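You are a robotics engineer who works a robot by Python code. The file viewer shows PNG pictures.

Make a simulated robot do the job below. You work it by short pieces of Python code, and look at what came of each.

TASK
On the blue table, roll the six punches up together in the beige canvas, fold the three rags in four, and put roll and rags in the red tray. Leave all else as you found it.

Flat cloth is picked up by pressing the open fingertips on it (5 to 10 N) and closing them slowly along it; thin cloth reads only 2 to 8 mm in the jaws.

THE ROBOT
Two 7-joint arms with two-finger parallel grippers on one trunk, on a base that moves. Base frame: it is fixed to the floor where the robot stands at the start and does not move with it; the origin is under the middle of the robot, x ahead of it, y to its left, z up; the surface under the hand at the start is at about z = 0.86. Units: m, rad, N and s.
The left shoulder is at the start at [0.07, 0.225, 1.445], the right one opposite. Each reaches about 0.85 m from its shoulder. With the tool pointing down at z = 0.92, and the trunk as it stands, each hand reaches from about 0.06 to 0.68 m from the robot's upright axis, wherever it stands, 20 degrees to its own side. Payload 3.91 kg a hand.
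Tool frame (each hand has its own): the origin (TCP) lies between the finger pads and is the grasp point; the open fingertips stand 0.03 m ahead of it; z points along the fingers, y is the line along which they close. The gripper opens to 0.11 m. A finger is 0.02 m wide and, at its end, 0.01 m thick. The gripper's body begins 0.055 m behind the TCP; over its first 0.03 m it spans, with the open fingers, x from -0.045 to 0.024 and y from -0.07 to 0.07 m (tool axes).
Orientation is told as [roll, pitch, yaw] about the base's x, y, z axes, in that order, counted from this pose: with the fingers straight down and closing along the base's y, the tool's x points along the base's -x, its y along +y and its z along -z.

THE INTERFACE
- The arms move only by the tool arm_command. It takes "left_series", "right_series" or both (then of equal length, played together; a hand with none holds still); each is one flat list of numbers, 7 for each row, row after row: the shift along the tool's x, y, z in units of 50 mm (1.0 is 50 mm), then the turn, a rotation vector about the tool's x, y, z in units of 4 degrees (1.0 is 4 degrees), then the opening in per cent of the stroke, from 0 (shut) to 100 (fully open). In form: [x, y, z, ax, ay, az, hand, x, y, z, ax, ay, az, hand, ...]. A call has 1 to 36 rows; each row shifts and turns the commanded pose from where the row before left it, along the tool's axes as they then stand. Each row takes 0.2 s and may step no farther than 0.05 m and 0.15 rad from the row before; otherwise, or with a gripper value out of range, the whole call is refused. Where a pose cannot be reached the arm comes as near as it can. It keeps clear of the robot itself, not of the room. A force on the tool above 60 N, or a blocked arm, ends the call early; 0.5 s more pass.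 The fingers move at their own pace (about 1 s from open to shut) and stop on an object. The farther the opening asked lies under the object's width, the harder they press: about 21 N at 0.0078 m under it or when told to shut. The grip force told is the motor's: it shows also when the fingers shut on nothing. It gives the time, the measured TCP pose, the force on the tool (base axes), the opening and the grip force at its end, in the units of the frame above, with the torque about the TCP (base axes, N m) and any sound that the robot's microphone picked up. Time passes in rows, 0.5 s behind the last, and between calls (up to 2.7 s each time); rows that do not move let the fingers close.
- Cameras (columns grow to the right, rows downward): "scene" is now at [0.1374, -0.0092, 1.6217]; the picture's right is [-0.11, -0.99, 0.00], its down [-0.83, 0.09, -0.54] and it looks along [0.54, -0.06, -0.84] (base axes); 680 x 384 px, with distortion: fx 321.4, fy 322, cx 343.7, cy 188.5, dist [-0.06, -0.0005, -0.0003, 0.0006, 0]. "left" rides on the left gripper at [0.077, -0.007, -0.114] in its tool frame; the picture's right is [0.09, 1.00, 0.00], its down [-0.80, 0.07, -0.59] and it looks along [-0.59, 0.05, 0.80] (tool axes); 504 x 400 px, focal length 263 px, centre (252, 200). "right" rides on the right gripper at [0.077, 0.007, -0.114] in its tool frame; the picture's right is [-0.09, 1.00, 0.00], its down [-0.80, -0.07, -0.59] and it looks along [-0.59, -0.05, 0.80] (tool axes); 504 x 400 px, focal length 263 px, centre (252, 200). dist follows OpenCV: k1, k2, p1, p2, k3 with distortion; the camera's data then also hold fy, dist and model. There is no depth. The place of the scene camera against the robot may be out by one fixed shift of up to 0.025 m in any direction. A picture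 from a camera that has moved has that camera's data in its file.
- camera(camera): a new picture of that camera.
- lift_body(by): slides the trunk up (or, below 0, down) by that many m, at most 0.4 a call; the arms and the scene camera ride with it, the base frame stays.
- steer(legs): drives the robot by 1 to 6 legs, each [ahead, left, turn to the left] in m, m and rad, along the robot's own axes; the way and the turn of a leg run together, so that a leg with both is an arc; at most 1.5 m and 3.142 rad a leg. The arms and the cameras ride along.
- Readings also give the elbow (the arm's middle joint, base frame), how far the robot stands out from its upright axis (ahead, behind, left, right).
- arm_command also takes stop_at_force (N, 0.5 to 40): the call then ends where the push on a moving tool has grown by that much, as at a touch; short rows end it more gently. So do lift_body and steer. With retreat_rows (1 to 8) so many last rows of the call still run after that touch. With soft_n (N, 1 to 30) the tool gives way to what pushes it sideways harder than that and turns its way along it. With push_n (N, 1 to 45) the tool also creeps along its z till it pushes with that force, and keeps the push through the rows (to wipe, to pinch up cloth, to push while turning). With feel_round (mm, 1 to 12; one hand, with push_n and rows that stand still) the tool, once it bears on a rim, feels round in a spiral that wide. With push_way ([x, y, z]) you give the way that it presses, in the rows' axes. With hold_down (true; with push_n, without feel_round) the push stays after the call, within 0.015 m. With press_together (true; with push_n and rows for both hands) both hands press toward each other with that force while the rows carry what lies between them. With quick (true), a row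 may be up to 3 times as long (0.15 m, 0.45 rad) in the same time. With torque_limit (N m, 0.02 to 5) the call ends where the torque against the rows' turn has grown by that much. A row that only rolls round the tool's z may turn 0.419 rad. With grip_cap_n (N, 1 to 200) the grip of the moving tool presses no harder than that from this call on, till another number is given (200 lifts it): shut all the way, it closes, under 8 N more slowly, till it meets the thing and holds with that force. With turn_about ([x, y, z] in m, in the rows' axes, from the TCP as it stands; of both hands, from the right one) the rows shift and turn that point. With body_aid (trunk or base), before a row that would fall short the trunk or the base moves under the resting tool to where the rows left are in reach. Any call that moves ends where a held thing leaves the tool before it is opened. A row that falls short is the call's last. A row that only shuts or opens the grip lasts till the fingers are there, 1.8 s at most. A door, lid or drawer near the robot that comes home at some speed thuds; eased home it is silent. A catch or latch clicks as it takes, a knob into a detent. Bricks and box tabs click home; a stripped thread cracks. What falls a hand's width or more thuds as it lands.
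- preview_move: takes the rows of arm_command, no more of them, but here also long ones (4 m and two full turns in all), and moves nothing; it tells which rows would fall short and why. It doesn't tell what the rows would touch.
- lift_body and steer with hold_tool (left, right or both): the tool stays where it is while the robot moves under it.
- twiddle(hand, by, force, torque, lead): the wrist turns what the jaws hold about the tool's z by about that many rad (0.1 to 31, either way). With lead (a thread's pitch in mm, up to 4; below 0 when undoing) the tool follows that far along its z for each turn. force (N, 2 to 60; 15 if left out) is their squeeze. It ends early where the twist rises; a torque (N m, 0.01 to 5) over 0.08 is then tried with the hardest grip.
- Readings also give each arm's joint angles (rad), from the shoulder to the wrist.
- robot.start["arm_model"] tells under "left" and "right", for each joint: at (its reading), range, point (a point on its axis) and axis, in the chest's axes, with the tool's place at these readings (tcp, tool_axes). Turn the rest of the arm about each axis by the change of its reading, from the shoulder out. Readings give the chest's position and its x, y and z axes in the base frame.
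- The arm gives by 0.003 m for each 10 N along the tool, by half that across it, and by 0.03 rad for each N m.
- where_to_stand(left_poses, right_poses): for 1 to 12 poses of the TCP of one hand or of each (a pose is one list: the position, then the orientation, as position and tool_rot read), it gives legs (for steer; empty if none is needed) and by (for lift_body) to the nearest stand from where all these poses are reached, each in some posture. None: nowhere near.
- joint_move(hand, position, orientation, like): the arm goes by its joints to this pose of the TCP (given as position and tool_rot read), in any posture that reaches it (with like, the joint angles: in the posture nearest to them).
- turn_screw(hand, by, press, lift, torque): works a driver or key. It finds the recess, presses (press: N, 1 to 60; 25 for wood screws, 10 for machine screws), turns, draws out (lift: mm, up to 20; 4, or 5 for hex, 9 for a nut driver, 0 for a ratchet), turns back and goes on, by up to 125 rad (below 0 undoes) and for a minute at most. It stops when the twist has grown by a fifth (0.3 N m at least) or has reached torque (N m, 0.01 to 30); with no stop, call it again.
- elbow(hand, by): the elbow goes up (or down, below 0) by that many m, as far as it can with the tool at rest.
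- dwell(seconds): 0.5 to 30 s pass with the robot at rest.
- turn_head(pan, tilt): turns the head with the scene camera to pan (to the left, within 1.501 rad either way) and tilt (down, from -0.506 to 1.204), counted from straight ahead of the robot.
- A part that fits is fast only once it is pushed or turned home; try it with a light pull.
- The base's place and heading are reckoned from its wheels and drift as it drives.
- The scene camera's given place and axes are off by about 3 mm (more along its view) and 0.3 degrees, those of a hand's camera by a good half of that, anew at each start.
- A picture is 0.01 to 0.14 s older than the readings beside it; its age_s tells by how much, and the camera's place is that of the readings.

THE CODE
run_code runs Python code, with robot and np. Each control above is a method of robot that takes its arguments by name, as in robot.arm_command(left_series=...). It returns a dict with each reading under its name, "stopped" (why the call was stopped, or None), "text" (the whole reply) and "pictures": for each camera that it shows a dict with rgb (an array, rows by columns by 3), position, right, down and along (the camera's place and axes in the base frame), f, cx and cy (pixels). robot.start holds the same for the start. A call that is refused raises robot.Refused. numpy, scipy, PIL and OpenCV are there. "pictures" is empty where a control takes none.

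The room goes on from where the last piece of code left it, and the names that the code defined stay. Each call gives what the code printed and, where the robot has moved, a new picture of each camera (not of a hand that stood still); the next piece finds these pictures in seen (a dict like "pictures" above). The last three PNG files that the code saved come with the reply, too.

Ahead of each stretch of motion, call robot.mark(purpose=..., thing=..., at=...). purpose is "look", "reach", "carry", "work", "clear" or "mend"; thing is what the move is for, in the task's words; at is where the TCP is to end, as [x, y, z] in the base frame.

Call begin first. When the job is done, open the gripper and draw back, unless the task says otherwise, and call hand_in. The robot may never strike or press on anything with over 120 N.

Request:
begin()

```text
The code runs in /workdir/runs/start0.
time: 0.0
left_position: [0.4148, 0.158, 0.976]
left_tool_rot: [0.0, -0.002, -0.002]
left_force: [0.0, 0.0, 0.0]
left_wrist_torque: [0.0, 0.0, 0.0]
left_opening: 0.11
left_finger_force: 0.0
left_joint angles: [-0.106, 0.01, -0.171, 1.794, -0.072, -1.686, 0.241]
left_elbow: [0.058, 0.225, 1.145]
right_position: [0.42, -0.1419, 0.9752]
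right_tool_rot: [0.0, 0.002, 0.0]
right_force: [0.0, 0.0, 0.0]
right_wrist_torque: [0.0, 0.0, 0.0]
right_opening: 0.11
right_finger_force: 0.0
right_joint angles: [-0.072, 0.026, -0.253, 1.763, 0.066, -1.686, 0.188]
right_elbow: [0.068, -0.228, 1.144]
trunk travel left (down, up): [-0.94, 0.0]
robot x, y, heading: [0.0007, -0.0016, -0.0]
stands out: [0.46, 0.26, 0.28, 0.28]
chest position: [0.0038, 0.0001, 1.4448]
chest axes: [[1.0, 0.0, -0.0026], [0.0, 1.0, 0.0], [0.0026, 0.0, 1.0]]
head pan, tilt: [-0.11, 0.993]
at 0 s; pictures: scene, right, left
```

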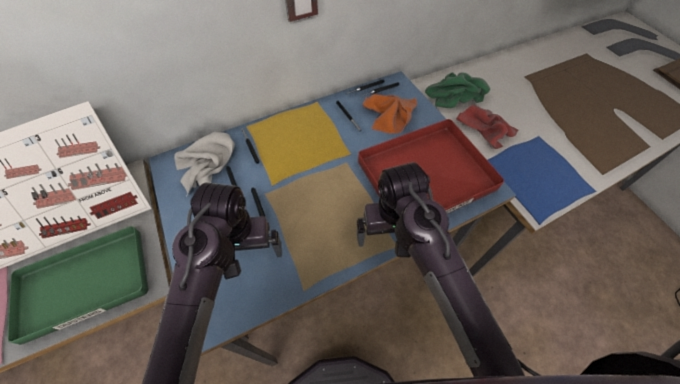

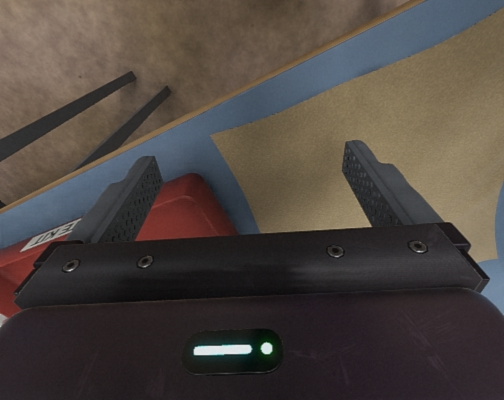

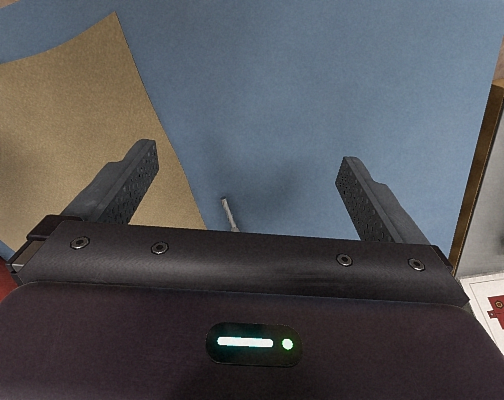

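```python
import cv2, os, json
from PIL import Image
print(os.getcwd(), os.listdir('.'))
s=robot.start
print(s.keys())
for k,v in s['pictures'].items():
    print(k,{a:(b if a!='rgb' else b.shape) for a,b in v.items()})
print(s['arm_model'])
im=s['pictures']['scene']['rgb']
Image.fromarray(im[50:360,130:550]).resize((420*4,310*4),Image.LANCZOS).save('a.png')
print([m for m in dir(robot) if not m.startswith('_')])
```

```text
/workdir/runs/start0 ['now.json', '.link', '.new', '.mark', '.shown', 'printed.txt', 'pics']
dict_keys(['stopped', 'text', 'time', 'left_position', 'left_tool_rot', 'left_force', 'left_wrist_torque', 'left_opening', 'left_finger_force', 'left_joint angles', 'left_elbow', 'right_position', 'right_tool_rot', 'right_force', 'right_wrist_torque', 'right_opening', 'right_finger_force', 'right_joint angles', 'right_elbow', 'trunk travel left (down, up)', 'robot x, y, heading', 'stands out', 'chest position', 'chest axes', 'head pan, tilt', 'pictures', 'arm_model'])
scene {'position': array([ 0.1374, -0.0092,  1.6217]), 'right': array([-1.100e-01, -9.939e-01,  3.000e-04]), 'down': array([-0.8345,  0.0921, -0.5432]), 'along': array([ 0.5399, -0.06  , -0.8396]), 'f': 321.4, 'cx': 343.7, 'cy': 188.5, 'fy': 322.0, 'dist': array([-0.06  , -0.0005, -0.0003,  0.0006,  0.    ]), 'model': 'radial', 'age_s': 0.033, 'rgb': (384, 680, 3)}
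right {'position': array([ 0.3436, -0.1345,  1.09  ]), 'right': array([0.088 , 0.9961, 0.0012]), 'down': array([ 0.8019, -0.0715,  0.5931]), 'along': array([ 0.5909, -0.0513, -0.8051]), 'f': 262.8, 'cx': 252.0, 'cy': 200.0, 'age_s': 0.047, 'rgb': (400, 504, 3)}
left {'position': array([0.3379, 0.151 , 1.0907]), 'right': array([-8.640e-02,  9.963e-01,  2.000e-04]), 'down': array([0.8002, 0.0693, 0.5958]), 'along': array([ 0.5935,  0.0517, -0.8031]), 'f': 262.8, 'cx': 252.0, 'cy': 200.0, 'age_s': 0.047, 'rgb': (400, 504, 3)}
{'left': {'at': [-0.10559, 0.0103, -0.17174, 1.79507, -0.07138, -1.68529, 0.24138], 'range': [[-1.15192, 2.96706], [-0.40143, 2.56563], [-2.56563, 2.56563], [0.03491, 2.51327], [-1.46608, 1.46608], [-2.00713, 2.00713], [-3.00197, 3.00197]], 'point': [[0.0662, 0.1549, 0.0004], [0.0662, 0.2249, 0.0004], [0.057, 0.2259, -0.0891], [0.055, 0.2246, -0.3001], [0.3361, 0.1759, -0.2856], [0.4084, 0.158, -0.2765], [0.4088, 0.158, -0.3315]], 'axis': [[0.0, -1.0, 0.0], [0.9947, 0.0, -0.1028], [0.1028, -0.0103, 0.9946], [-0.171, -0.9852, 0.0074], [-0.1176, 0.0279, 0.9927], [-0.2404, -0.9707, -0.0012], [-0.0067, 0.0005, 1.0]], 'slides': [False, False, False, False, False, False, False], 'tcp': [0.4097, 0.1579, -0.4665], 'tool_axes': [[-1.0, 0.0015, -0.0067], [0.0015, 1.0, -0.0004], [0.0067, -0.0005, -1.0]]}, 'right': {'at': [-0.07121, 0.02635, -0.25342, 1.76331, 0.0665, -1.68669, 0.18867], 'range': [[-1.15192, 2.96706], [-0.40143, 2.56563], [-2.56563, 2.56563], [0.03491, 2.51327], [-1.46608, 1.46608], [-2.00713, 2.00713], [-3.00197, 3.00197]], 'point': [[0.0662, -0.1551, 0.0004], [0.0662, -0.2251, 0.0004], [0.0601, -0.2274, -0.0894], [0.065, -0.228, -0.3003], [0.3411, -0.156, -0.2862], [0.4142, -0.142, -0.2772], [0.4144, -0.142, -0.3322]], 'axis': [[0.0, -1.0, 0.0],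 [-0.9976, 0.0, 0.0686], [-0.0686, -0.0264, -0.9973], [0.2518, -0.9677, 0.0083], [0.1174, 0.0221, -0.9928], [0.1875, -0.9823, 0.0003], [0.0038, 0.0004, -1.0]], 'slides': [False, False, False, False, False, False, False], 'tcp': [0.4149, -0.1419, -0.4672], 'tool_axes': [[-1.0, 0.0001, -0.0038], [0.0001, 1.0, 0.0004], [0.0038, 0.0004, -1.0]]}}
['Refused', 'start']
at 0 s; pictures: a.png
```

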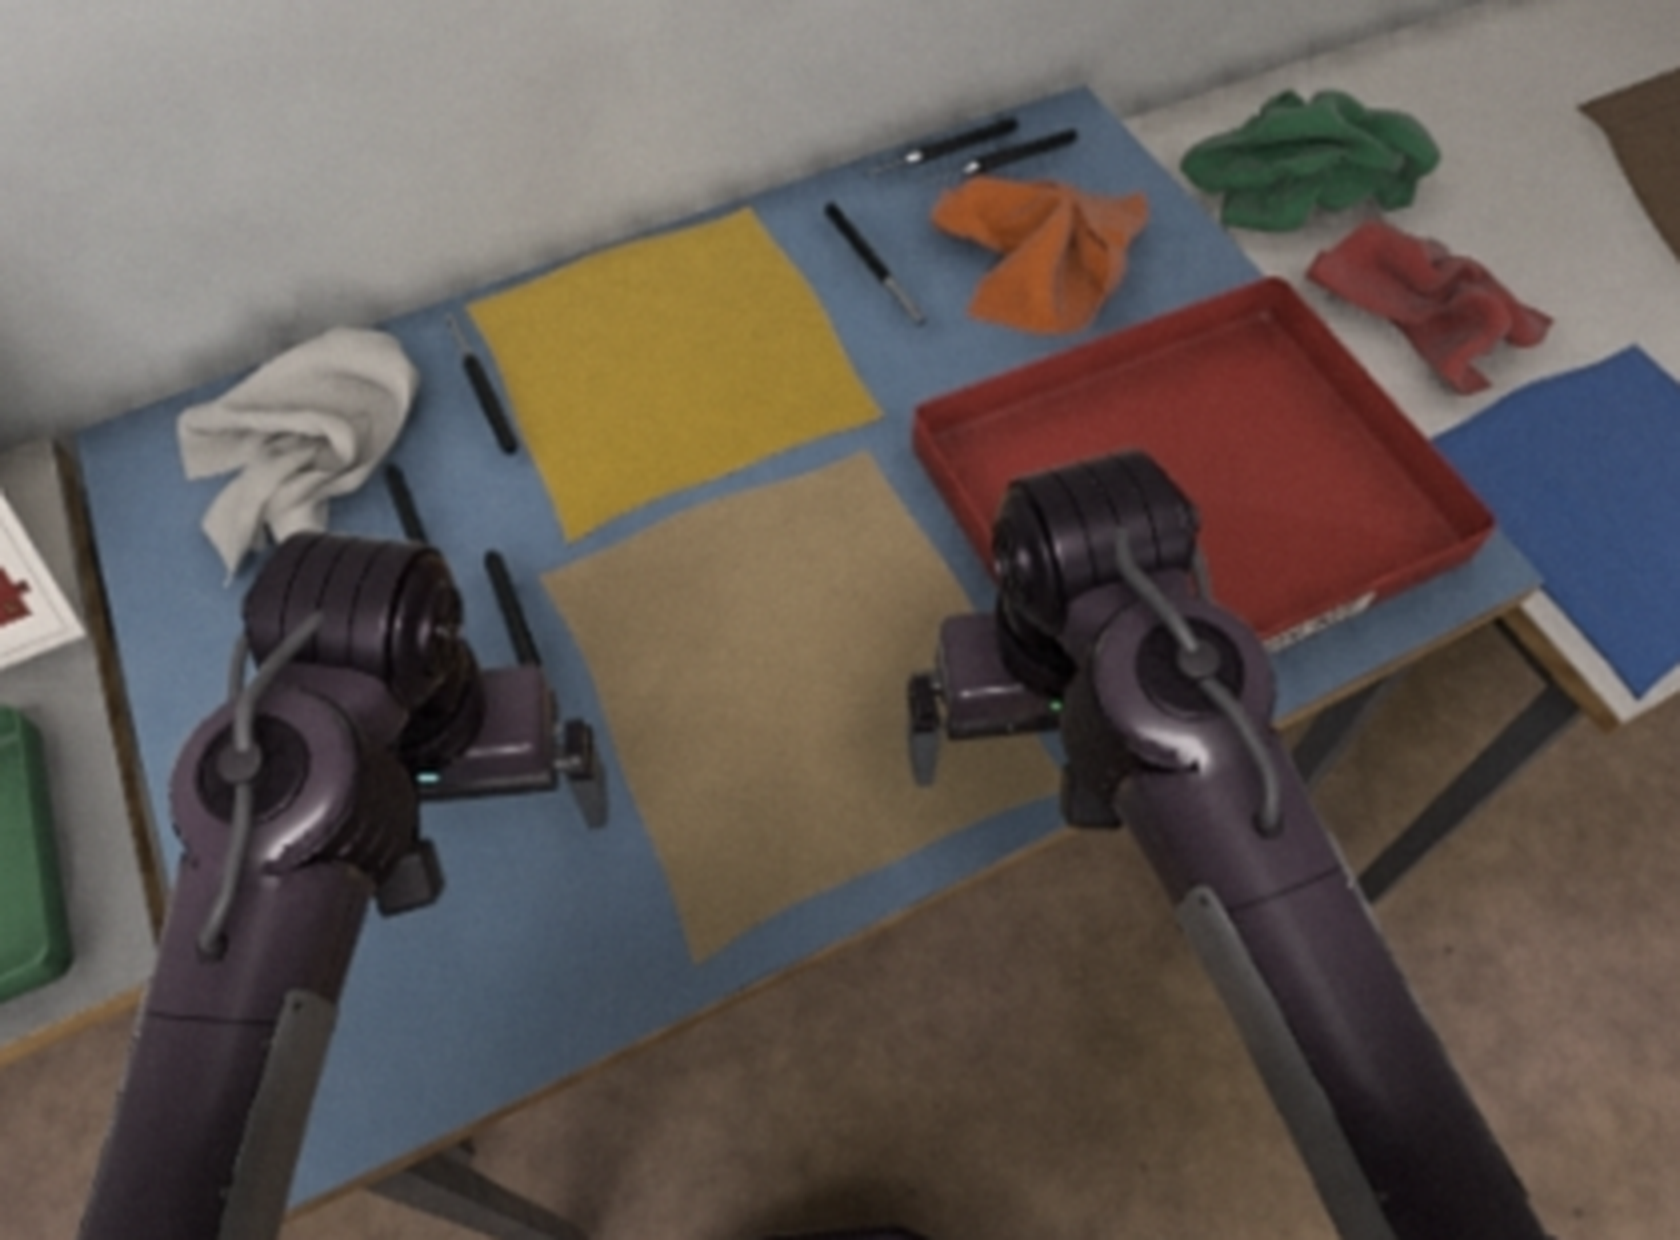

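```python
lib = r'''
import numpy as np, cv2
from PIL import Image, ImageDraw
from scipy.spatial.transform import Rotation as Rot
def Kof(p):
    return np.array([[p['f'],0,p['cx']],[0,p.get('fy',p['f']),p['cy']],[0,0,1.]])
def Rof(p):
    return np.array([p['right'],p['down'],p['along']],float)
def proj(p,P):
    P=np.asarray(P,float); sh=P.shape[:-1]
    Q=(P.reshape(-1,3)-np.asarray(p['position']))@Rof(p).T
    z=np.maximum(Q[:,2],1e-3)
    x=Q[:,0]/z; y=Q[:,1]/z
    d=p.get('dist')
    if d is not None:
        k1,k2,p1,p2,k3=d; r2=np.minimum(x*x+y*y,4.0)
        f=1+k1*r2+k2*r2**2+k3*r2**3
        x,y=x*f+2*p1*x*y+p2*(r2+2*x*x), y*f+p1*(r2+2*y*y)+2*p2*x*y
    u=p['f']*x+p['cx']; v=p.get('fy',p['f'])*y+p['cy']
    u[Q[:,2]<=1e-3]=-1e4
    return np.stack([u,v],-1).reshape(sh+(2,))
def ray(p,u,v):
    d=p.get('dist')
    xy=cv2.undistortPoints(np.array([[[u,v]]],float),Kof(p),None if d is None else np.asarray(d,float)).ravel()
    r=np.array([xy[0],xy[1],1.])@Rof(p)
    return r/np.linalg.norm(r)
def bp(p,u,v,z):
    r=ray(p,u,v); o=np.asarray(p['position'])
    return o+r*(z-o[2])/r[2]
def tri(obs):
    A=np.zeros((3,3));b=np.zeros(3)
    for p,u,v in obs:
        r=ray(p,u,v);M=np.eye(3)-np.outer(r,r);A+=M;b+=M@np.asarray(p['position'])
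    X=np.linalg.solve(A,b)
    return X,[np.round(proj(p,X)-[u,v],1) for p,u,v in obs]
'''
open('lib1.py','w').write(lib); exec(lib)
def ortho(p,x0,x1,y0,y1,z=0.86,s=1500,name=None,grid=0.05,T=None):
    H=int((x1-x0)*s);W=int((y1-y0)*s)
    xs=x1-np.arange(H)/s; ys=y1-np.arange(W)/s
    X,Y=np.meshgrid(xs,ys,indexing='ij')
    P=np.stack([X,Y,np.full_like(X,z)],-1)
    if T is not None: P=T(P)
    uv=proj(p,P).astype(np.float32)
    o=cv2.remap(p['rgb'],uv[...,0],uv[...,1],cv2.INTER_CUBIC)
    im=Image.fromarray(o);d=ImageDraw.Draw(im,'RGBA')
    if grid:
        for x in np.arange(np.ceil(x0/grid)*grid,x1,grid):
            r=(x1-x)*s;d.line([(0,r),(W,r)],fill=(255,255,255,50));d.text((2,r-11),'%.2f'%x,fill=(255,255,0,255))
        for y in np.arange(np.ceil(y0/grid)*grid,y1,grid):
            c=(y1-y)*s;d.line([(c,0),(c,H)],fill=(255,255,255,50));d.text((c+2,2),'%.2f'%y,fill=(0,255,255,255))
    if name: im.save(name)
    return im
S0=robot.start['pictures']
ortho(S0['scene'],0.1,1.15,-0.7,0.55,s=1200,name='a.png')
for nm,uv in dict(bl=(149,159),br=(401.5,71.5),fr=(515,196),fl=(202,353)).items(): print(nm,bp(S0['scene'],*uv,0.86))
```

```text
bl [0.80028181 0.52070386 0.86      ]
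br [ 1.12011009 -0.33535399  0.86      ]
fr [ 0.54885264 -0.54230905  0.86      ]
fl [0.23906711 0.2888643  0.86      ]
at 0 s; pictures: a.png
```

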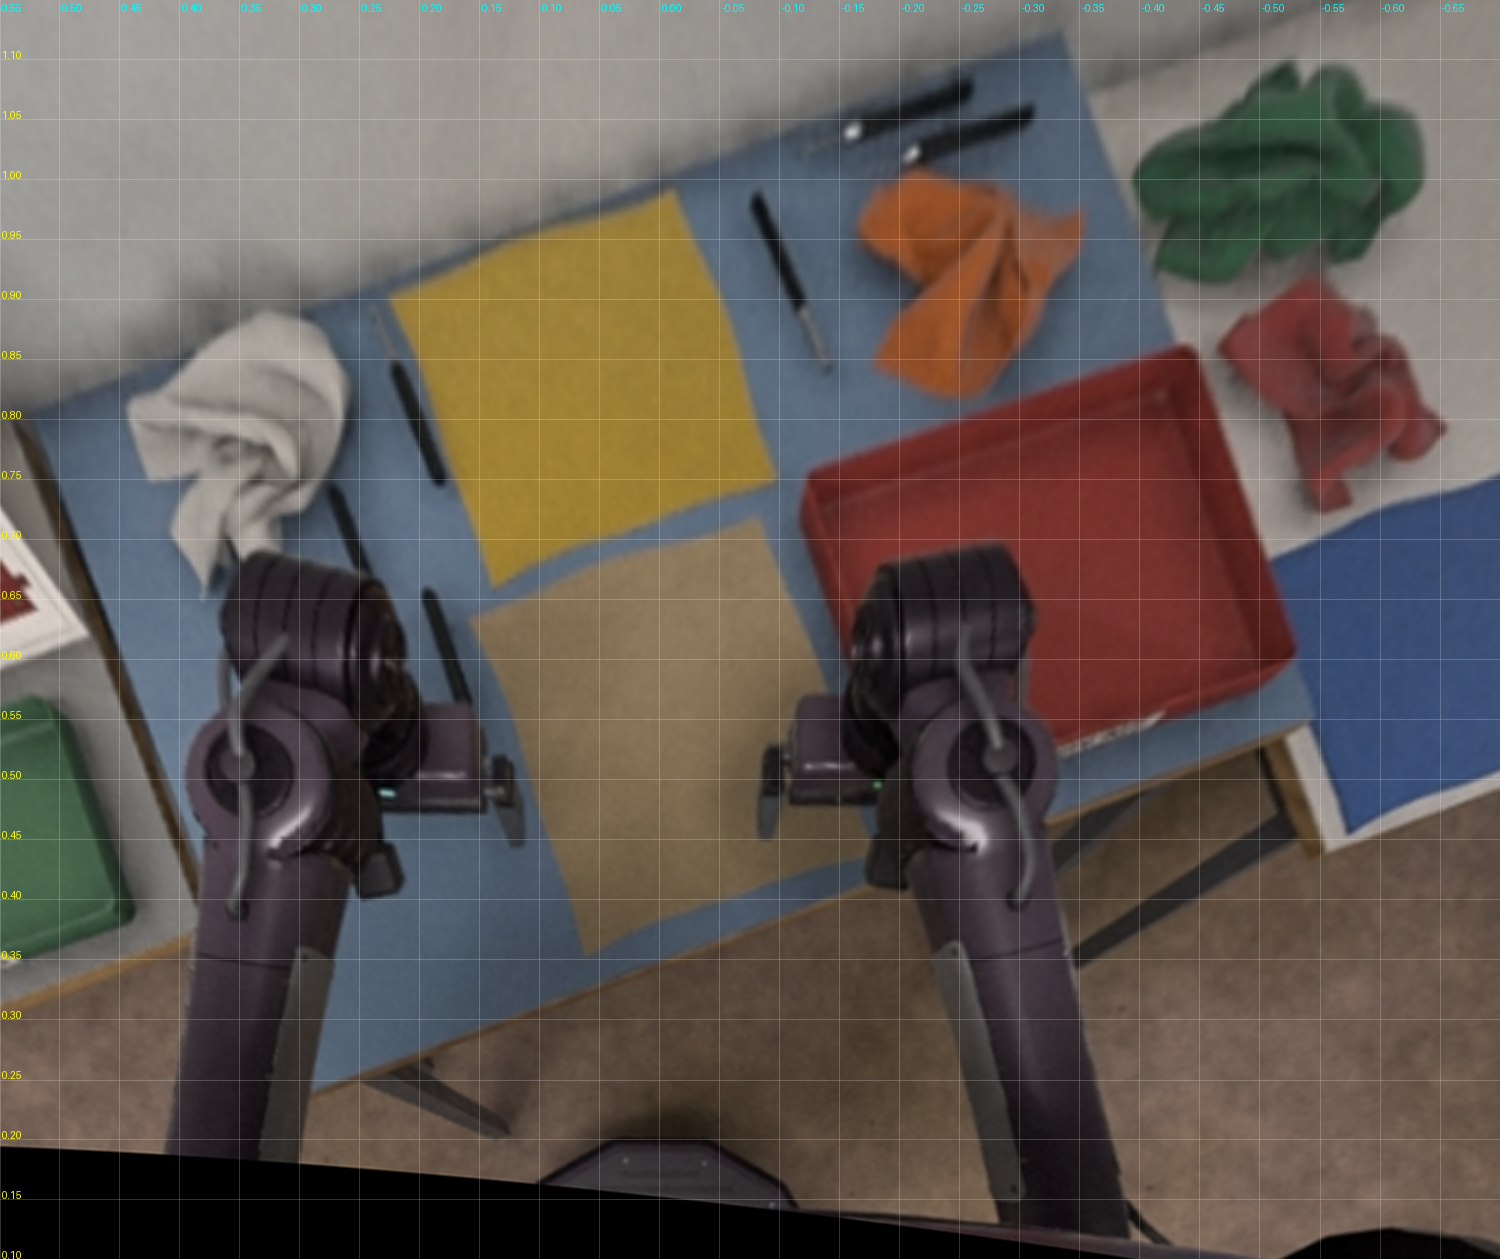

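```python
import time
def grab(cam,n=6):
    ps=[robot.camera(camera=cam)['pictures'][cam] for _ in range(n)]
    p=dict(ps[-1]); p['rgb']=np.clip(np.mean([q['rgb'].astype(float) for q in ps],0)+.5,0,255).astype(np.uint8)
    return p
t=time.time()
A={c:grab(c,4) for c in ['scene','left','right']}
print(time.time()-t)
def crop(p,u0,u1,v0,v1,k=6,name='a.png',pts=None,gain=1.0,step=10):
    im=p['rgb'][v0:v1,u0:u1].astype(float)*gain
    im=Image.fromarray(np.clip(im,0,255).astype(np.uint8)).resize(((u1-u0)*k,(v1-v0)*k),Image.BICUBIC)
    d=ImageDraw.Draw(im,'RGBA')
    for u in range(int(np.ceil(u0/step)*step),u1,step):
        c=(u-u0+.5)*k; d.line([(c,0),(c,8)],fill=(255,255,0)); d.text((c+2,8),str(u),fill=(255,255,0))
    for v in range(int(np.ceil(v0/step)*step),v1,step):
        c=(v-v0+.5)*k; d.line([(0,c),(8,c)],fill=(0,255,255)); d.text((10,c-5),str(v),fill=(0,255,255))
    if pts is not None:
        for P in pts:
            u,v=proj(p,np.array(P)); x=(u-u0+.5)*k;y=(v-v0+.5)*k
            d.ellipse([x-3,y-3,x+3,y+3],outline=(255,0,0))
    if name: im.save(name)
    return im
L=np.array(robot.start['left_position']);R=np.array(robot.start['right_position'])
pts=[L+[dx,-dy,-0.03] for dx in(-.01,.01) for dy in (.055,.065)]+[R+[dx,dy,-0.03] for dx in(-.01,.01) for dy in (.055,.065)]
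c1=bp(A['left'],115,11,0.86);c2=bp(A['right'],210,134,0.86);print(c1,c2,bp(A['left'],224,198,.865))
crop(A['scene'],240,400,190,300,k=9,pts=pts+[c1,c2],gain=1.5)
pts=[L+[dx,sg*dy,-0.03] for dx in(-.01,.01) for dy in (.055,.065) for sg in (1,-1)]
crop(A['left'],0,504,0,260,k=3,pts=pts,name='b.png',step=20)
pts=[R+[dx,sg*dy,-0.03] for dx in(-.01,.01) for dy in (.055,.065) for sg in (1,-1)]
crop(A['right'],0,504,0,260,k=3,pts=pts,name='c.png',step=20)
```

```text
2.86906099319458
[0.34971039 0.05406683 0.86      ] [ 0.43409312 -0.18090702  0.86      ] [0.50462473 0.13563633 0.865     ]
at 0 s; pictures: a.png, b.png, c.png
```

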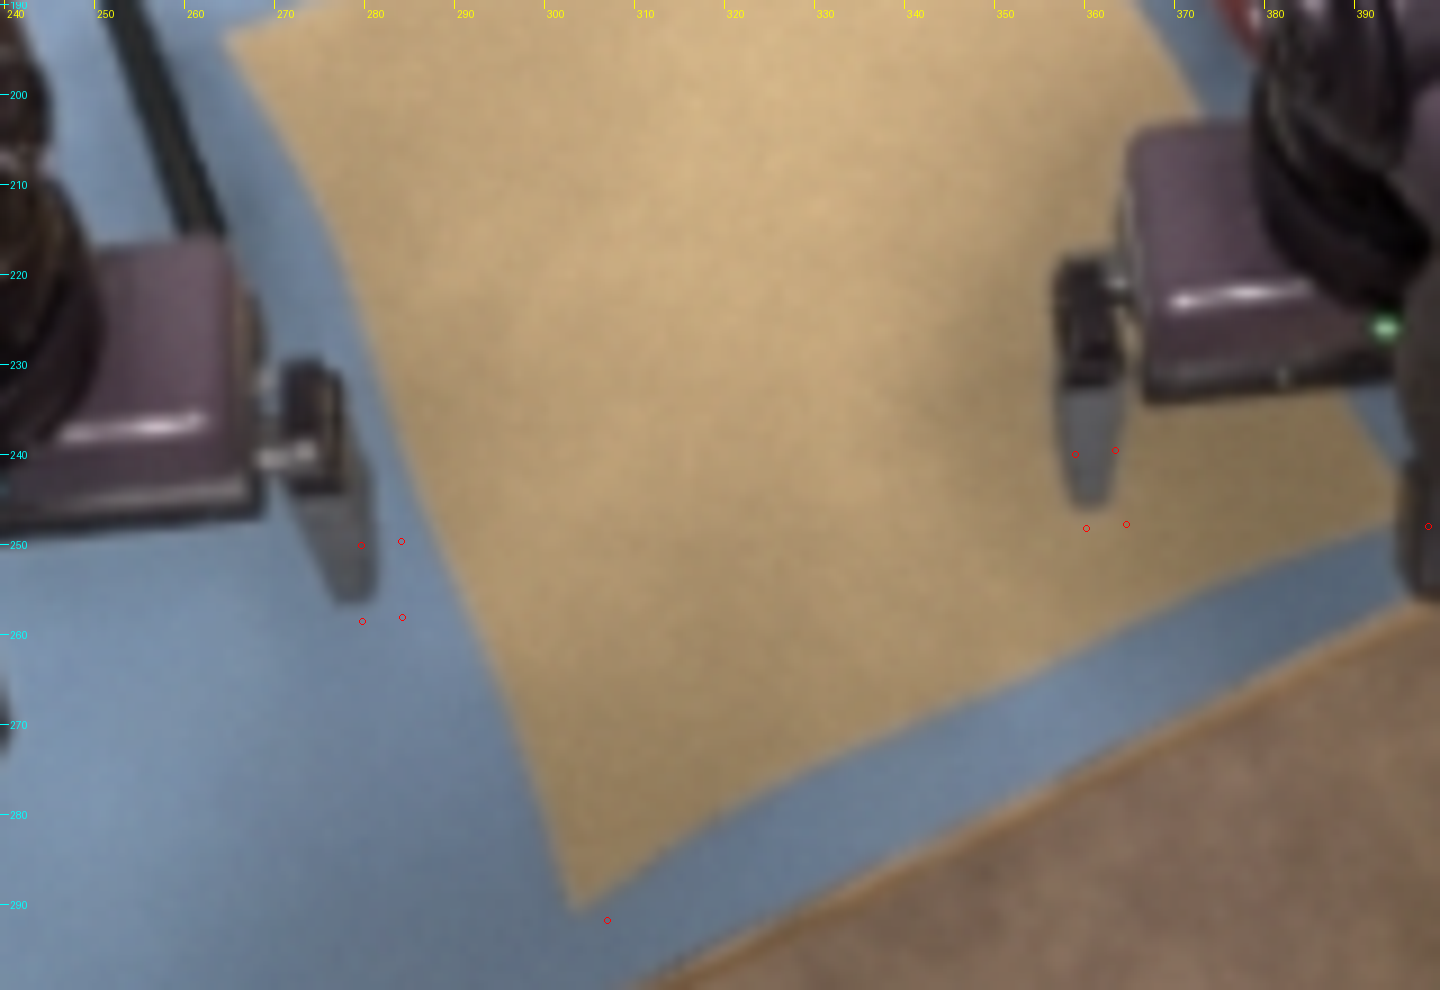

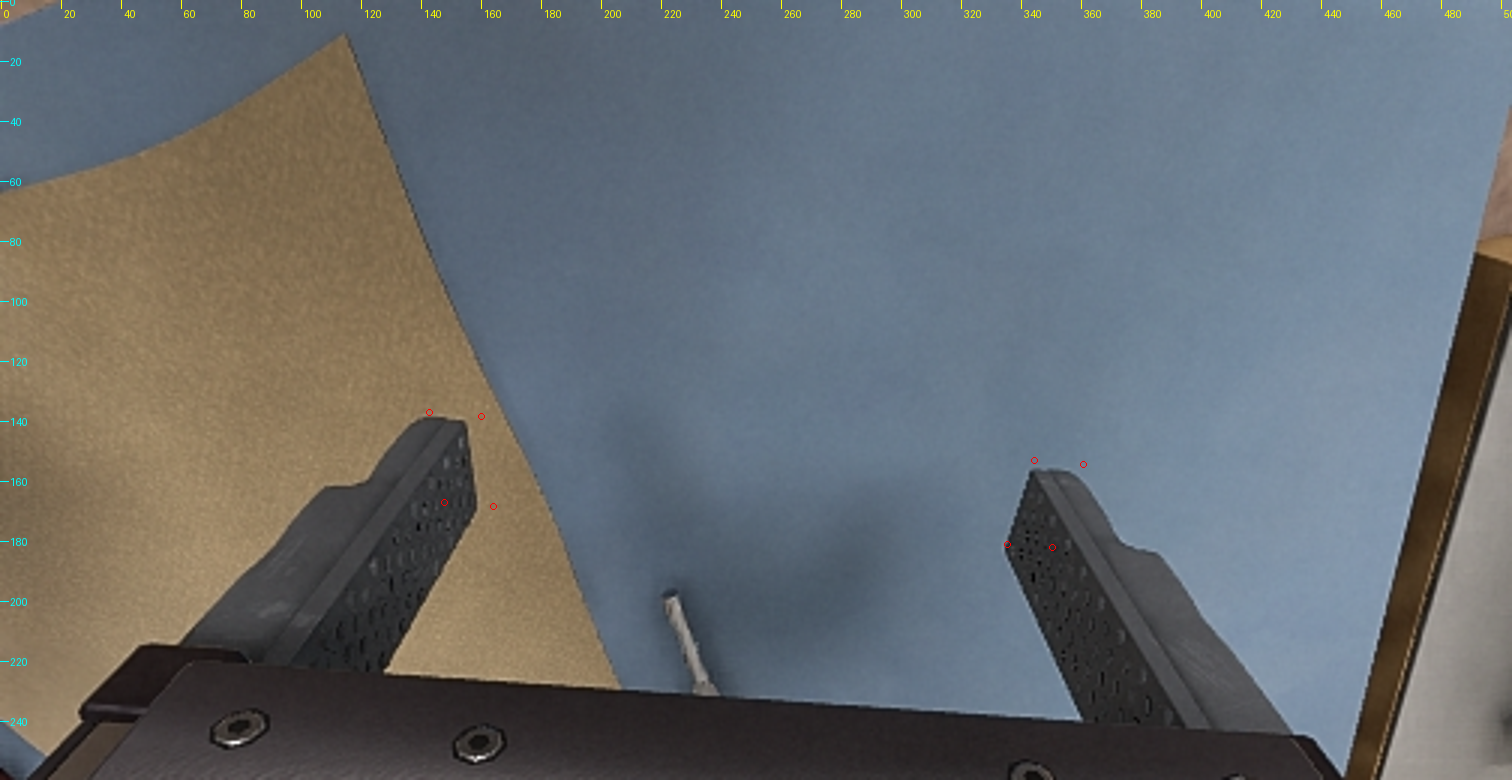

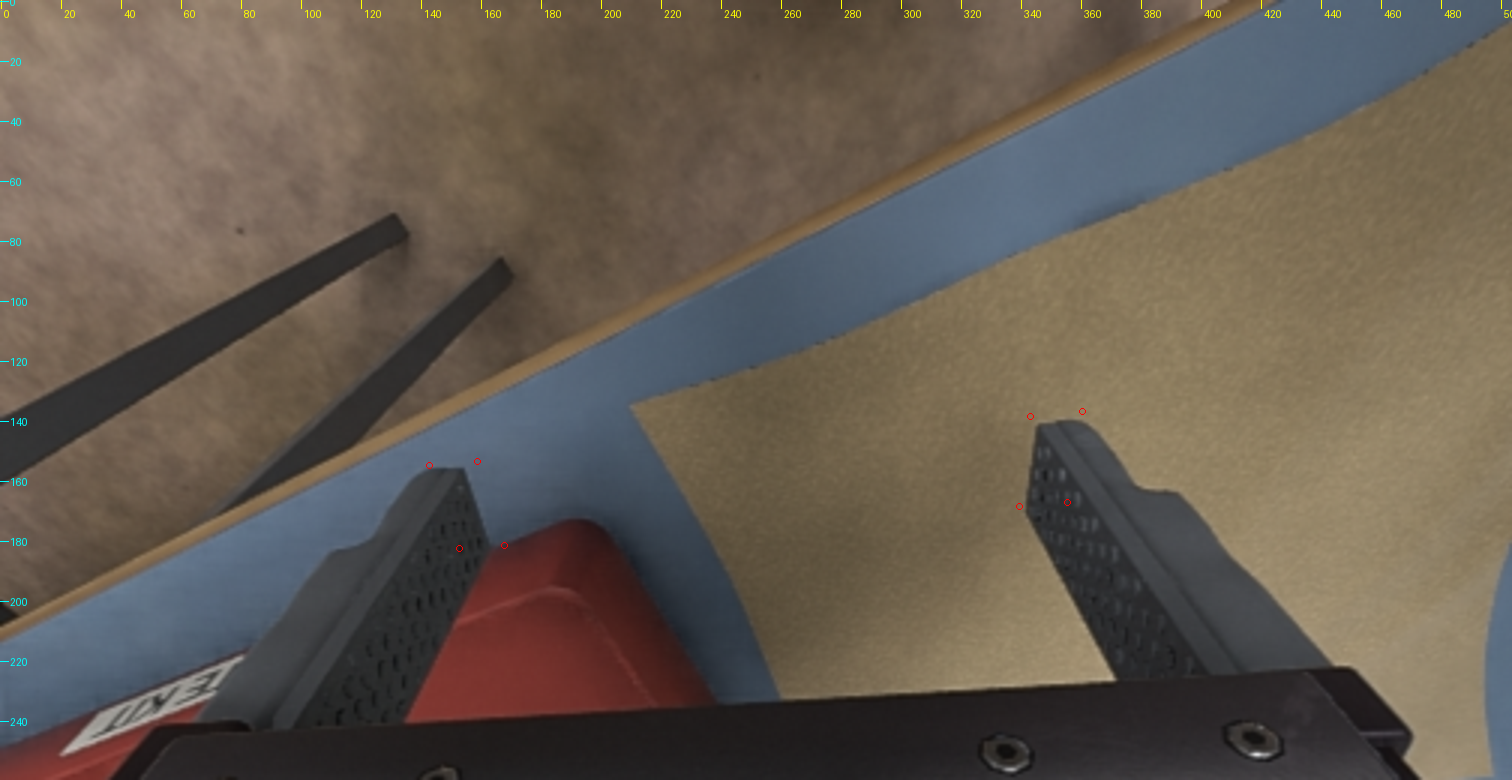

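```python
lib2=r'''
from scipy.optimize import least_squares
AM=robot.start['arm_model']
R0=np.diag([-1.,1,-1])
def rod(a,t):
    K=np.array([[0,-a[2],a[1]],[a[2],0,-a[0]],[-a[1],a[0],0]]);return np.eye(3)+np.sin(t)*K+(1-np.cos(t))*K@K
_M={h:dict(at=np.array(m['at']),rg=np.array(m['range']),pt=np.array(m['point']),ax=np.array([np.array(a)/np.linalg.norm(a) for a in m['axis']]),tcp=np.array(m['tcp']),R=np.array(m['tool_axes']).T) for h,m in AM.items()}
def fk(h,q,full=False):
    m=_M[h];R=np.eye(3);t=np.zeros(3);P=[];Ax=[]
    for i in range(7):
        P.append(R@m['pt'][i]+t);Ax.append(R@m['ax'][i])
        Ri=rod(m['ax'][i],q[i]-m['at'][i]);t=t+R@(m['pt'][i]-Ri@m['pt'][i]);R=R@Ri
    p=R@m['tcp']+t;Rt=R@m['R']
    return (p,Rt,np.array(P),np.array(Ax)) if full else (p,Rt)
def ik(h,p,Rt,q0,it=60,margin=0.03):
    m=_M[h];q=np.array(q0,float);lo=m['rg'][:,0]+margin;hi=m['rg'][:,1]-margin
    for k in range(it):
        pp,RR,P,Ax=fk(h,q,True)
        e=np.r_[p-pp,0.25*Rot.from_matrix(Rt@RR.T).as_rotvec()]
        if np.linalg.norm(e)<3e-4: break
        J=np.vstack([np.cross(Ax,pp-P).T,0.25*Ax.T]);w=np.ones(7)
        for _ in range(3):
            Jw=J*w;dq=w*(Jw.T@np.linalg.solve(Jw@Jw.T+2e-4*np.eye(6),e))
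            bad=((q+dq<lo)&(dq<0)&(q<=lo+1e-6))|((q+dq>hi)&(dq>0)&(q>=hi-1e-6))
            if not bad.any():break
            w[bad]=0
        dq*=min(1,0.3/max(1e-9,np.abs(dq).max()));q=np.clip(q+dq,lo,hi)
    return q,np.linalg.norm(e)
def Rx(d): return Rot.from_euler('x',d,degrees=True).as_matrix()
def Ry(d): return Rot.from_euler('y',d,degrees=True).as_matrix()
def Rz(d): return Rot.from_euler('z',d,degrees=True).as_matrix()
def ori(yaw=0,fw=0,lf=0):
    """yaw about vertical first; then fingers point forward by fw deg (body leans to robot) and to the left by lf deg"""
    return Rx(lf)@Ry(-fw)@Rz(yaw)@R0
'''
open('lib2.py','w').write(lib2);exec(lib2)
print(ori(0,30,0)[:,2],ori(0,0,30)[:,2],ori(90)[:,0])
def rng(h,tip,yaw,kind,dz):
    out=[]
    for sg in(-1,1):
        q=_M[h]['at'].copy();last=None
        q[6]+= (yaw if h=='left' else -yaw)*np.pi/180
        for a in range(0,91,5):
            Rt=ori(yaw,sg*a,0) if kind=='fw' else ori(yaw,0,sg*a)
            p=np.array(tip)-0.03*Rt[:,2]-[0.004,0,1.445+dz]
            q,e=ik(h,p,Rt,q)
            if e>1e-3:break
            last=sg*a
        out.append(last)
    return out
for dz in(0,-0.1):
  for x in(0.3,0.35,0.4,0.45,0.5,0.55):
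    print(dz,x,[ (y,rng('right',[x,y,0.87],90,'fw',dz),rng('right',[x,y,0.87],0,'lf',dz)) for y in(0.05,-0.05,-0.2)])
```

```text
[ 0.5        0.        -0.8660254] [ 0.         0.5       -0.8660254] [-2.22044605e-16 -1.00000000e+00  0.00000000e+00]
0 0.3 [(0.05, [-35, 55], [-40, 90]), (-0.05, [-40, 90], [-45, 90]), (-0.2, [-35, 90], [-50, 20])]
0 0.35 [(0.05, [-40, 80], [-35, 90]), (-0.05, [-50, 90], [-60, 40]), (-0.2, [-35, 90], [-55, 25])]
0 0.4 [(0.05, [-30, 80], [-30, 85]), (-0.05, [-40, 90], [-50, 85]), (-0.2, [-50, 90], [-75, 80])]
0 0.45 [(0.05, [-20, 75], [-20, 80]), (-0.05, [-30, 90], [-45, 80]), (-0.2, [-40, 90], [-65, 70])]
0 0.5 [(0.05, [-10, 80], [-15, 65]), (-0.05, [-20, 90], [-35, 70]), (-0.2, [-25, 90], [-55, 60])]
0 0.55 [(0.05, [0, 70], [0, 50]), (-0.05, [-10, 90], [-20, 55]), (-0.2, [-15, 90], [-40, 45])]
-0.1 0.3 [(0.05, [-20, 70], [-15, 30]), (-0.05, [-15, 65], [-15, 40]), (-0.2, [-15, 90], [-30, 30])]
-0.1 0.35 [(0.05, [-20, 80], [-20, 25]), (-0.05, [-15, 75], [-20, 40]), (-0.2, [-10, 90], [-30, 30])]
-0.1 0.4 [(0.05, [-25, 90], [-25, 20]), (-0.05, [-15, 50], [-25, 40]), (-0.2, [-10, 90], [-30, 35])]
-0.1 0.45 [(0.05, [-20, 65], [-35, 35]), (-0.05, [-20, 90], [-30, 45]), (-0.2, [-15, 90], [-35, 40])]
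-0.1 0.5 [(0.05, [-20, 90], [-25, 90]), (-0.05, [-35, 90], [-50, 20]), (-0.2, [-20, 90], [-50, 55])]
-0.1 0.55 [(0.05, [-10, 90], [-15, 80]), (-0.05, [-25, 90], [-40, 80]), (-0.2, [-30, 90], [-65, 70])]
at 0 s; pictures: none, as the robot has not moved
```

```python
e1=bp(A['right'],0,212,.86);e2=bp(A['right'],428,0,.86);print(e1,e2,np.degrees(np.arctan2(*( (e1-e2)[:2]*[1,-1]))))
# calibrate scene shift from fingertips + canvas corner
obs=[(L+[-.0085,-.0565,-.03],(277.0,256.5)),(L+[-.0085,-.064,-.03],(280.7,256.2)),(R+[-.0085,.064,-.03],(357.6,246.3)),(R+[-.0085,.0565,-.03],(362,246.0)),(c1,(303.5,291.3))]
def res(d):
    p=dict(A['scene']);p['position']=A['scene']['position']+d
    return np.r_[np.concatenate([proj(p,P)-uv for P,uv in obs]),d*30]
r=least_squares(res,np.zeros(3));print(r.x,r.fun.round(1))
SH=r.x.copy()
p=dict(A['scene']);p['position']=p['position']+SH
for nm,uv in dict(bl=(149,159),br=(401.5,71.5),fr=(515,196),fl=(202,353),f2=(310,299.5),f3=(393,256.5)).items():
    P=bp(p,*uv,0.86);print(nm,P.round(3),(Rz(-20.3)@P).round(3))
print(Rz(-20.3)@e1,Rz(-20.3)@e2)
A2=grab('scene',12)
crop(A2,320,440,60,150,k=12,gain=1.5)
crop(A2,160,280,110,210,k=12,gain=1.3,name='b.png')
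```

```text
[ 0.50392548 -0.43255841  0.86      ] [ 0.3508463 -0.0117373  0.86     ] 19.98951821391905
[ 0.0001473  -0.00604686 -0.00913397] [-0.1  0.2 -0.3  0.1  0.5  0.  -0.6 -0.   0.5 -0.3  0.  -0.2 -0.3]
bl [0.792 0.508 0.86 ] [0.92  0.202 0.86 ]
br [ 1.108 -0.337  0.86 ] [ 0.923 -0.701  0.86 ]
fr [ 0.544 -0.542  0.86 ] [ 0.322 -0.697  0.86 ]
fl [0.238 0.279 0.86 ] [0.32  0.179 0.86 ]
f2 [0.329 0.041 0.86 ] [ 0.323 -0.075  0.86 ]
f3 [ 0.41  -0.168  0.86 ] [ 0.327 -0.3    0.86 ]
[ 0.3225562  -0.58052146  0.86      ] [ 0.32498277 -0.13272937  0.86      ]
at 0 s; pictures: a.png, b.png
```

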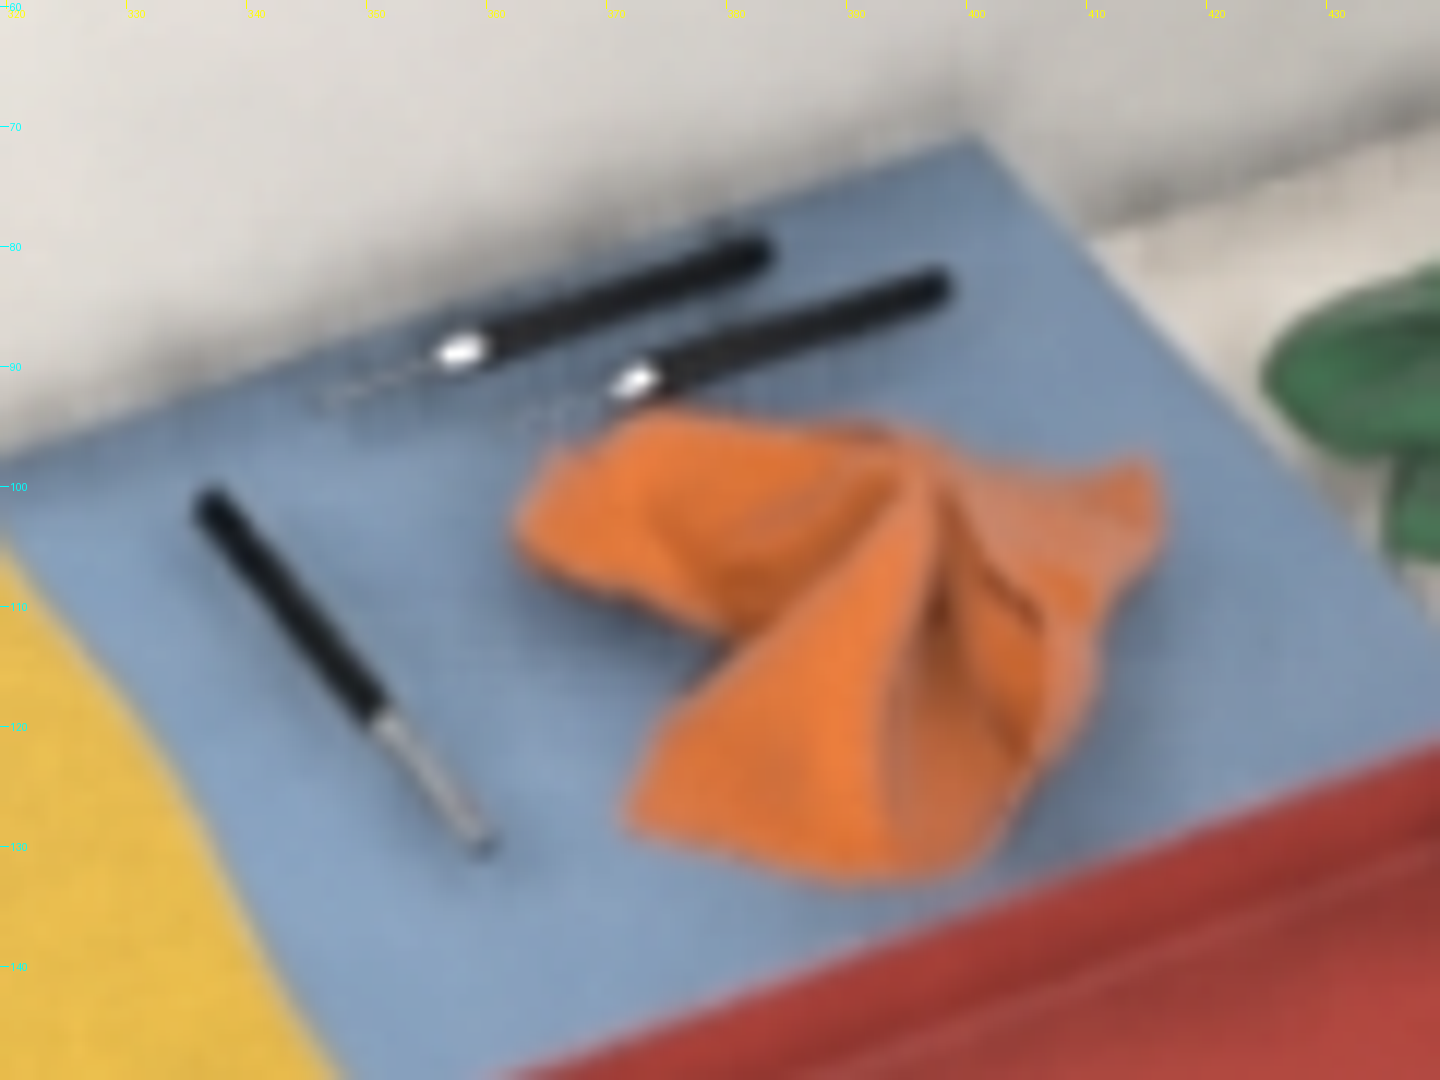

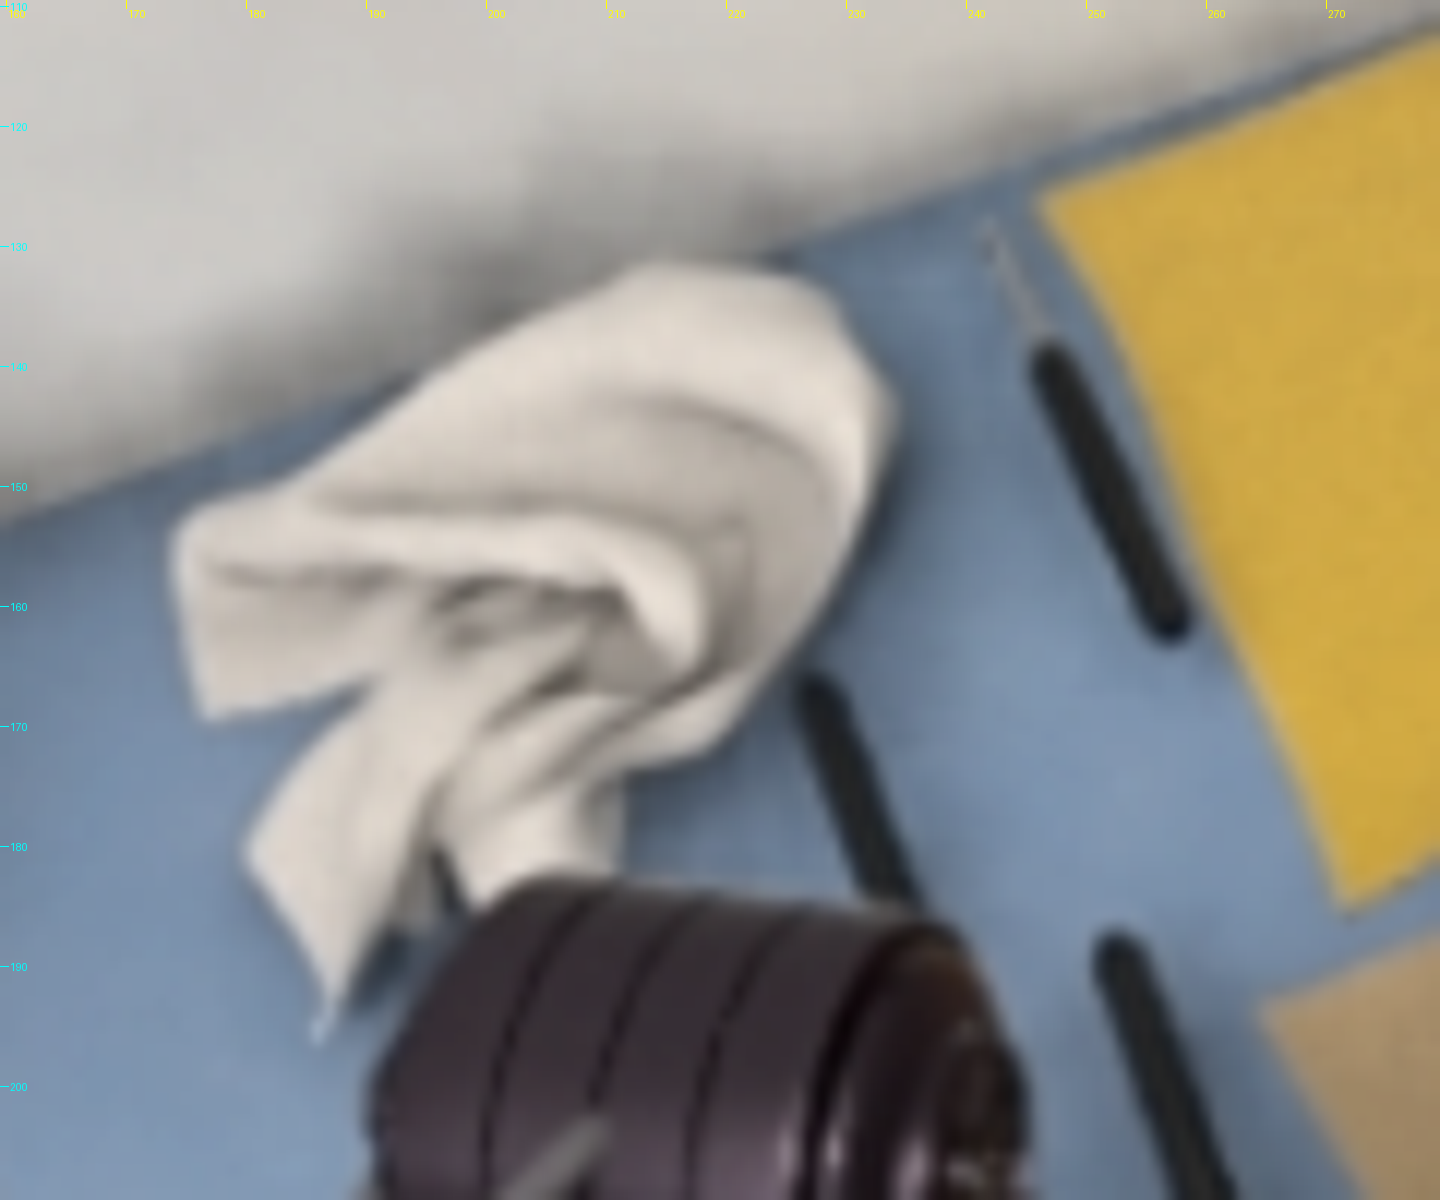

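```python
PHI=20.1; TB=Rz(PHI)
def B(p): return TB@np.asarray(p,float)
def T(p): return TB.T@np.asarray(p,float)
th=np.radians(PHI); d=B([0.115,-0.24,0])[:2]
V=np.array([[np.sin(th),-(1-np.cos(th))],[1-np.cos(th),np.sin(th)]])/th
al=np.linalg.solve(V,d);print(d,al)
robot.mark(purpose='reach',thing='punches',at=B([0.53,-0.08,0.976]).round(3).tolist())
r=robot.steer(legs=[[float(al[0]),float(al[1]),float(th)]])
print(r['text'])
r=robot.turn_head(pan=0.0,tilt=0.98)
print(r['text'])
ST=r
```

```text
[ 0.19047417 -0.18586176] [ 0.15591551 -0.21736192]
time: 2.5
left_position: [0.5261, 0.0966, 0.9763]
left_tool_rot: [0.0, 0.0, 0.351]
left_force: [0.1, 0.0, -1.1]
left_wrist_torque: [-0.08, 0.19, 0.1]
left_opening: 0.11
left_finger_force: 0.0
left_joint angles: [-0.105, 0.01, -0.171, 1.796, -0.072, -1.688, 0.241]
left_elbow: [0.168, 0.036, 1.145]
right_position: [0.6348, -0.1831, 0.9751]
right_tool_rot: [0.002, 0.004, 0.353]
right_force: [0.2, 0.1, 0.4]
right_wrist_torque: [0.07, 0.04, 0.17]
right_opening: 0.11
right_finger_force: 0.0
right_joint angles: [-0.072, 0.026, -0.253, 1.763, 0.066, -1.688, 0.188]
right_elbow: [0.334, -0.385, 1.144]
trunk travel left (down, up): [-0.94, 0.0]
robot x, y, heading: [0.1902, -0.1952, 0.352]
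stands out: [0.47, 0.26, 0.28, 0.28]
chest position: [0.1954, -0.1937, 1.4448]
chest axes: [[0.9384, 0.3456, -0.0031], [-0.3456, 0.9384, 0.0004], [0.003, 0.0007, 1.0]]
head pan, tilt: [-0.11, 0.993]
time: 3.6
left_position: [0.5255, 0.097, 0.9763]
left_tool_rot: [0.0, 0.0, 0.351]
left_force: [0.7, -0.4, -1.9]
left_wrist_torque: [-0.03, 0.23, 0.12]
left_opening: 0.11
left_finger_force: 0.2
left_joint angles: [-0.105, 0.01, -0.171, 1.796, -0.072, -1.688, 0.241]
left_elbow: [0.168, 0.036, 1.145]
right_position: [0.6342, -0.1828, 0.9751]
right_tool_rot: [0.0, 0.004, 0.353]
right_force: [0.3, -0.2, 0.1]
right_wrist_torque: [0.12, 0.05, 0.14]
right_opening: 0.11
right_finger_force: 0.1
right_joint angles: [-0.07, 0.026, -0.253, 1.763, 0.066, -1.688, 0.188]
right_elbow: [0.334, -0.385, 1.144]
trunk travel left (down, up): [-0.94, 0.0]
robot x, y, heading: [0.1901, -0.1952, 0.352]
stands out: [0.46, 0.26, 0.28, 0.28]
chest position: [0.1945, -0.1934, 1.4448]
chest axes: [[0.9384, 0.3457, -0.0026], [-0.3457, 0.9384, 0.0], [0.0025, 0.0009, 1.0]]
head pan, tilt: [0.002, 0.981]
at 4 s; pictures: scene, right, left
```

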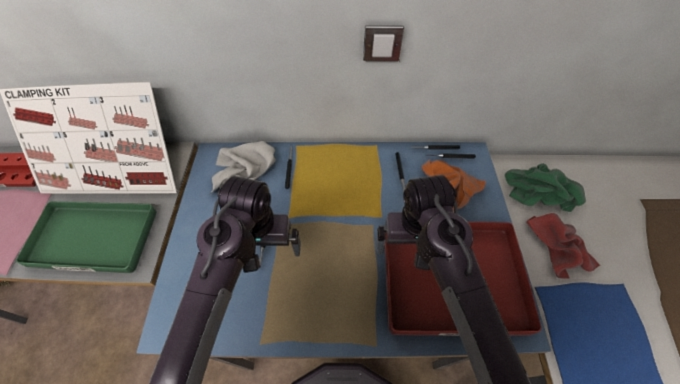

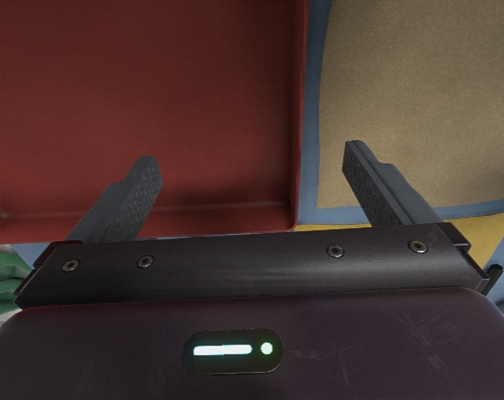

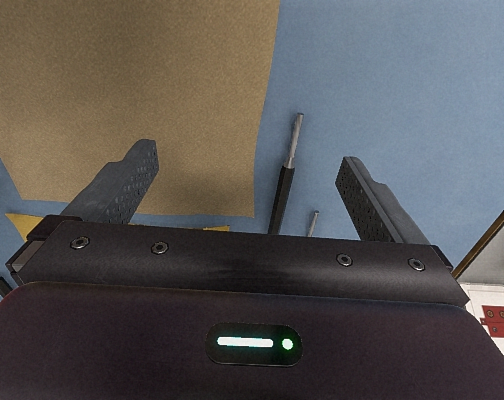

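```python
import pickle
SH=np.array([0.0,-0.006,-0.007])
def toT(p,cam):
    q=dict(p)
    for k in('position','right','down','along'): q[k]=T(p[k])
    if cam=='scene': q['position']=q['position']+Rz(np.degrees(ST['robot x, y, heading'][2])-PHI)@SH
    return q
PICS=[]
def G(cam,n=4):
    p=toT(grab(cam,n),cam);p['cam']=cam;p['t']=ST['time'];PICS.append(p);return p
sc=G('scene',8);lc=G('left');rc=G('right')
ortho(sc,0.28,1.0,-0.75,0.25,s=1500,name='a.png')
ortho(lc,0.42,0.80,-0.25,0.12,z=0.866,s=3500,name='b.png',grid=0.02)
crop(lc,230,350,100,245,k=8,name='c.png',gain=1.3)
```

```text
at 4 s; pictures: a.png, b.png, c.png
```

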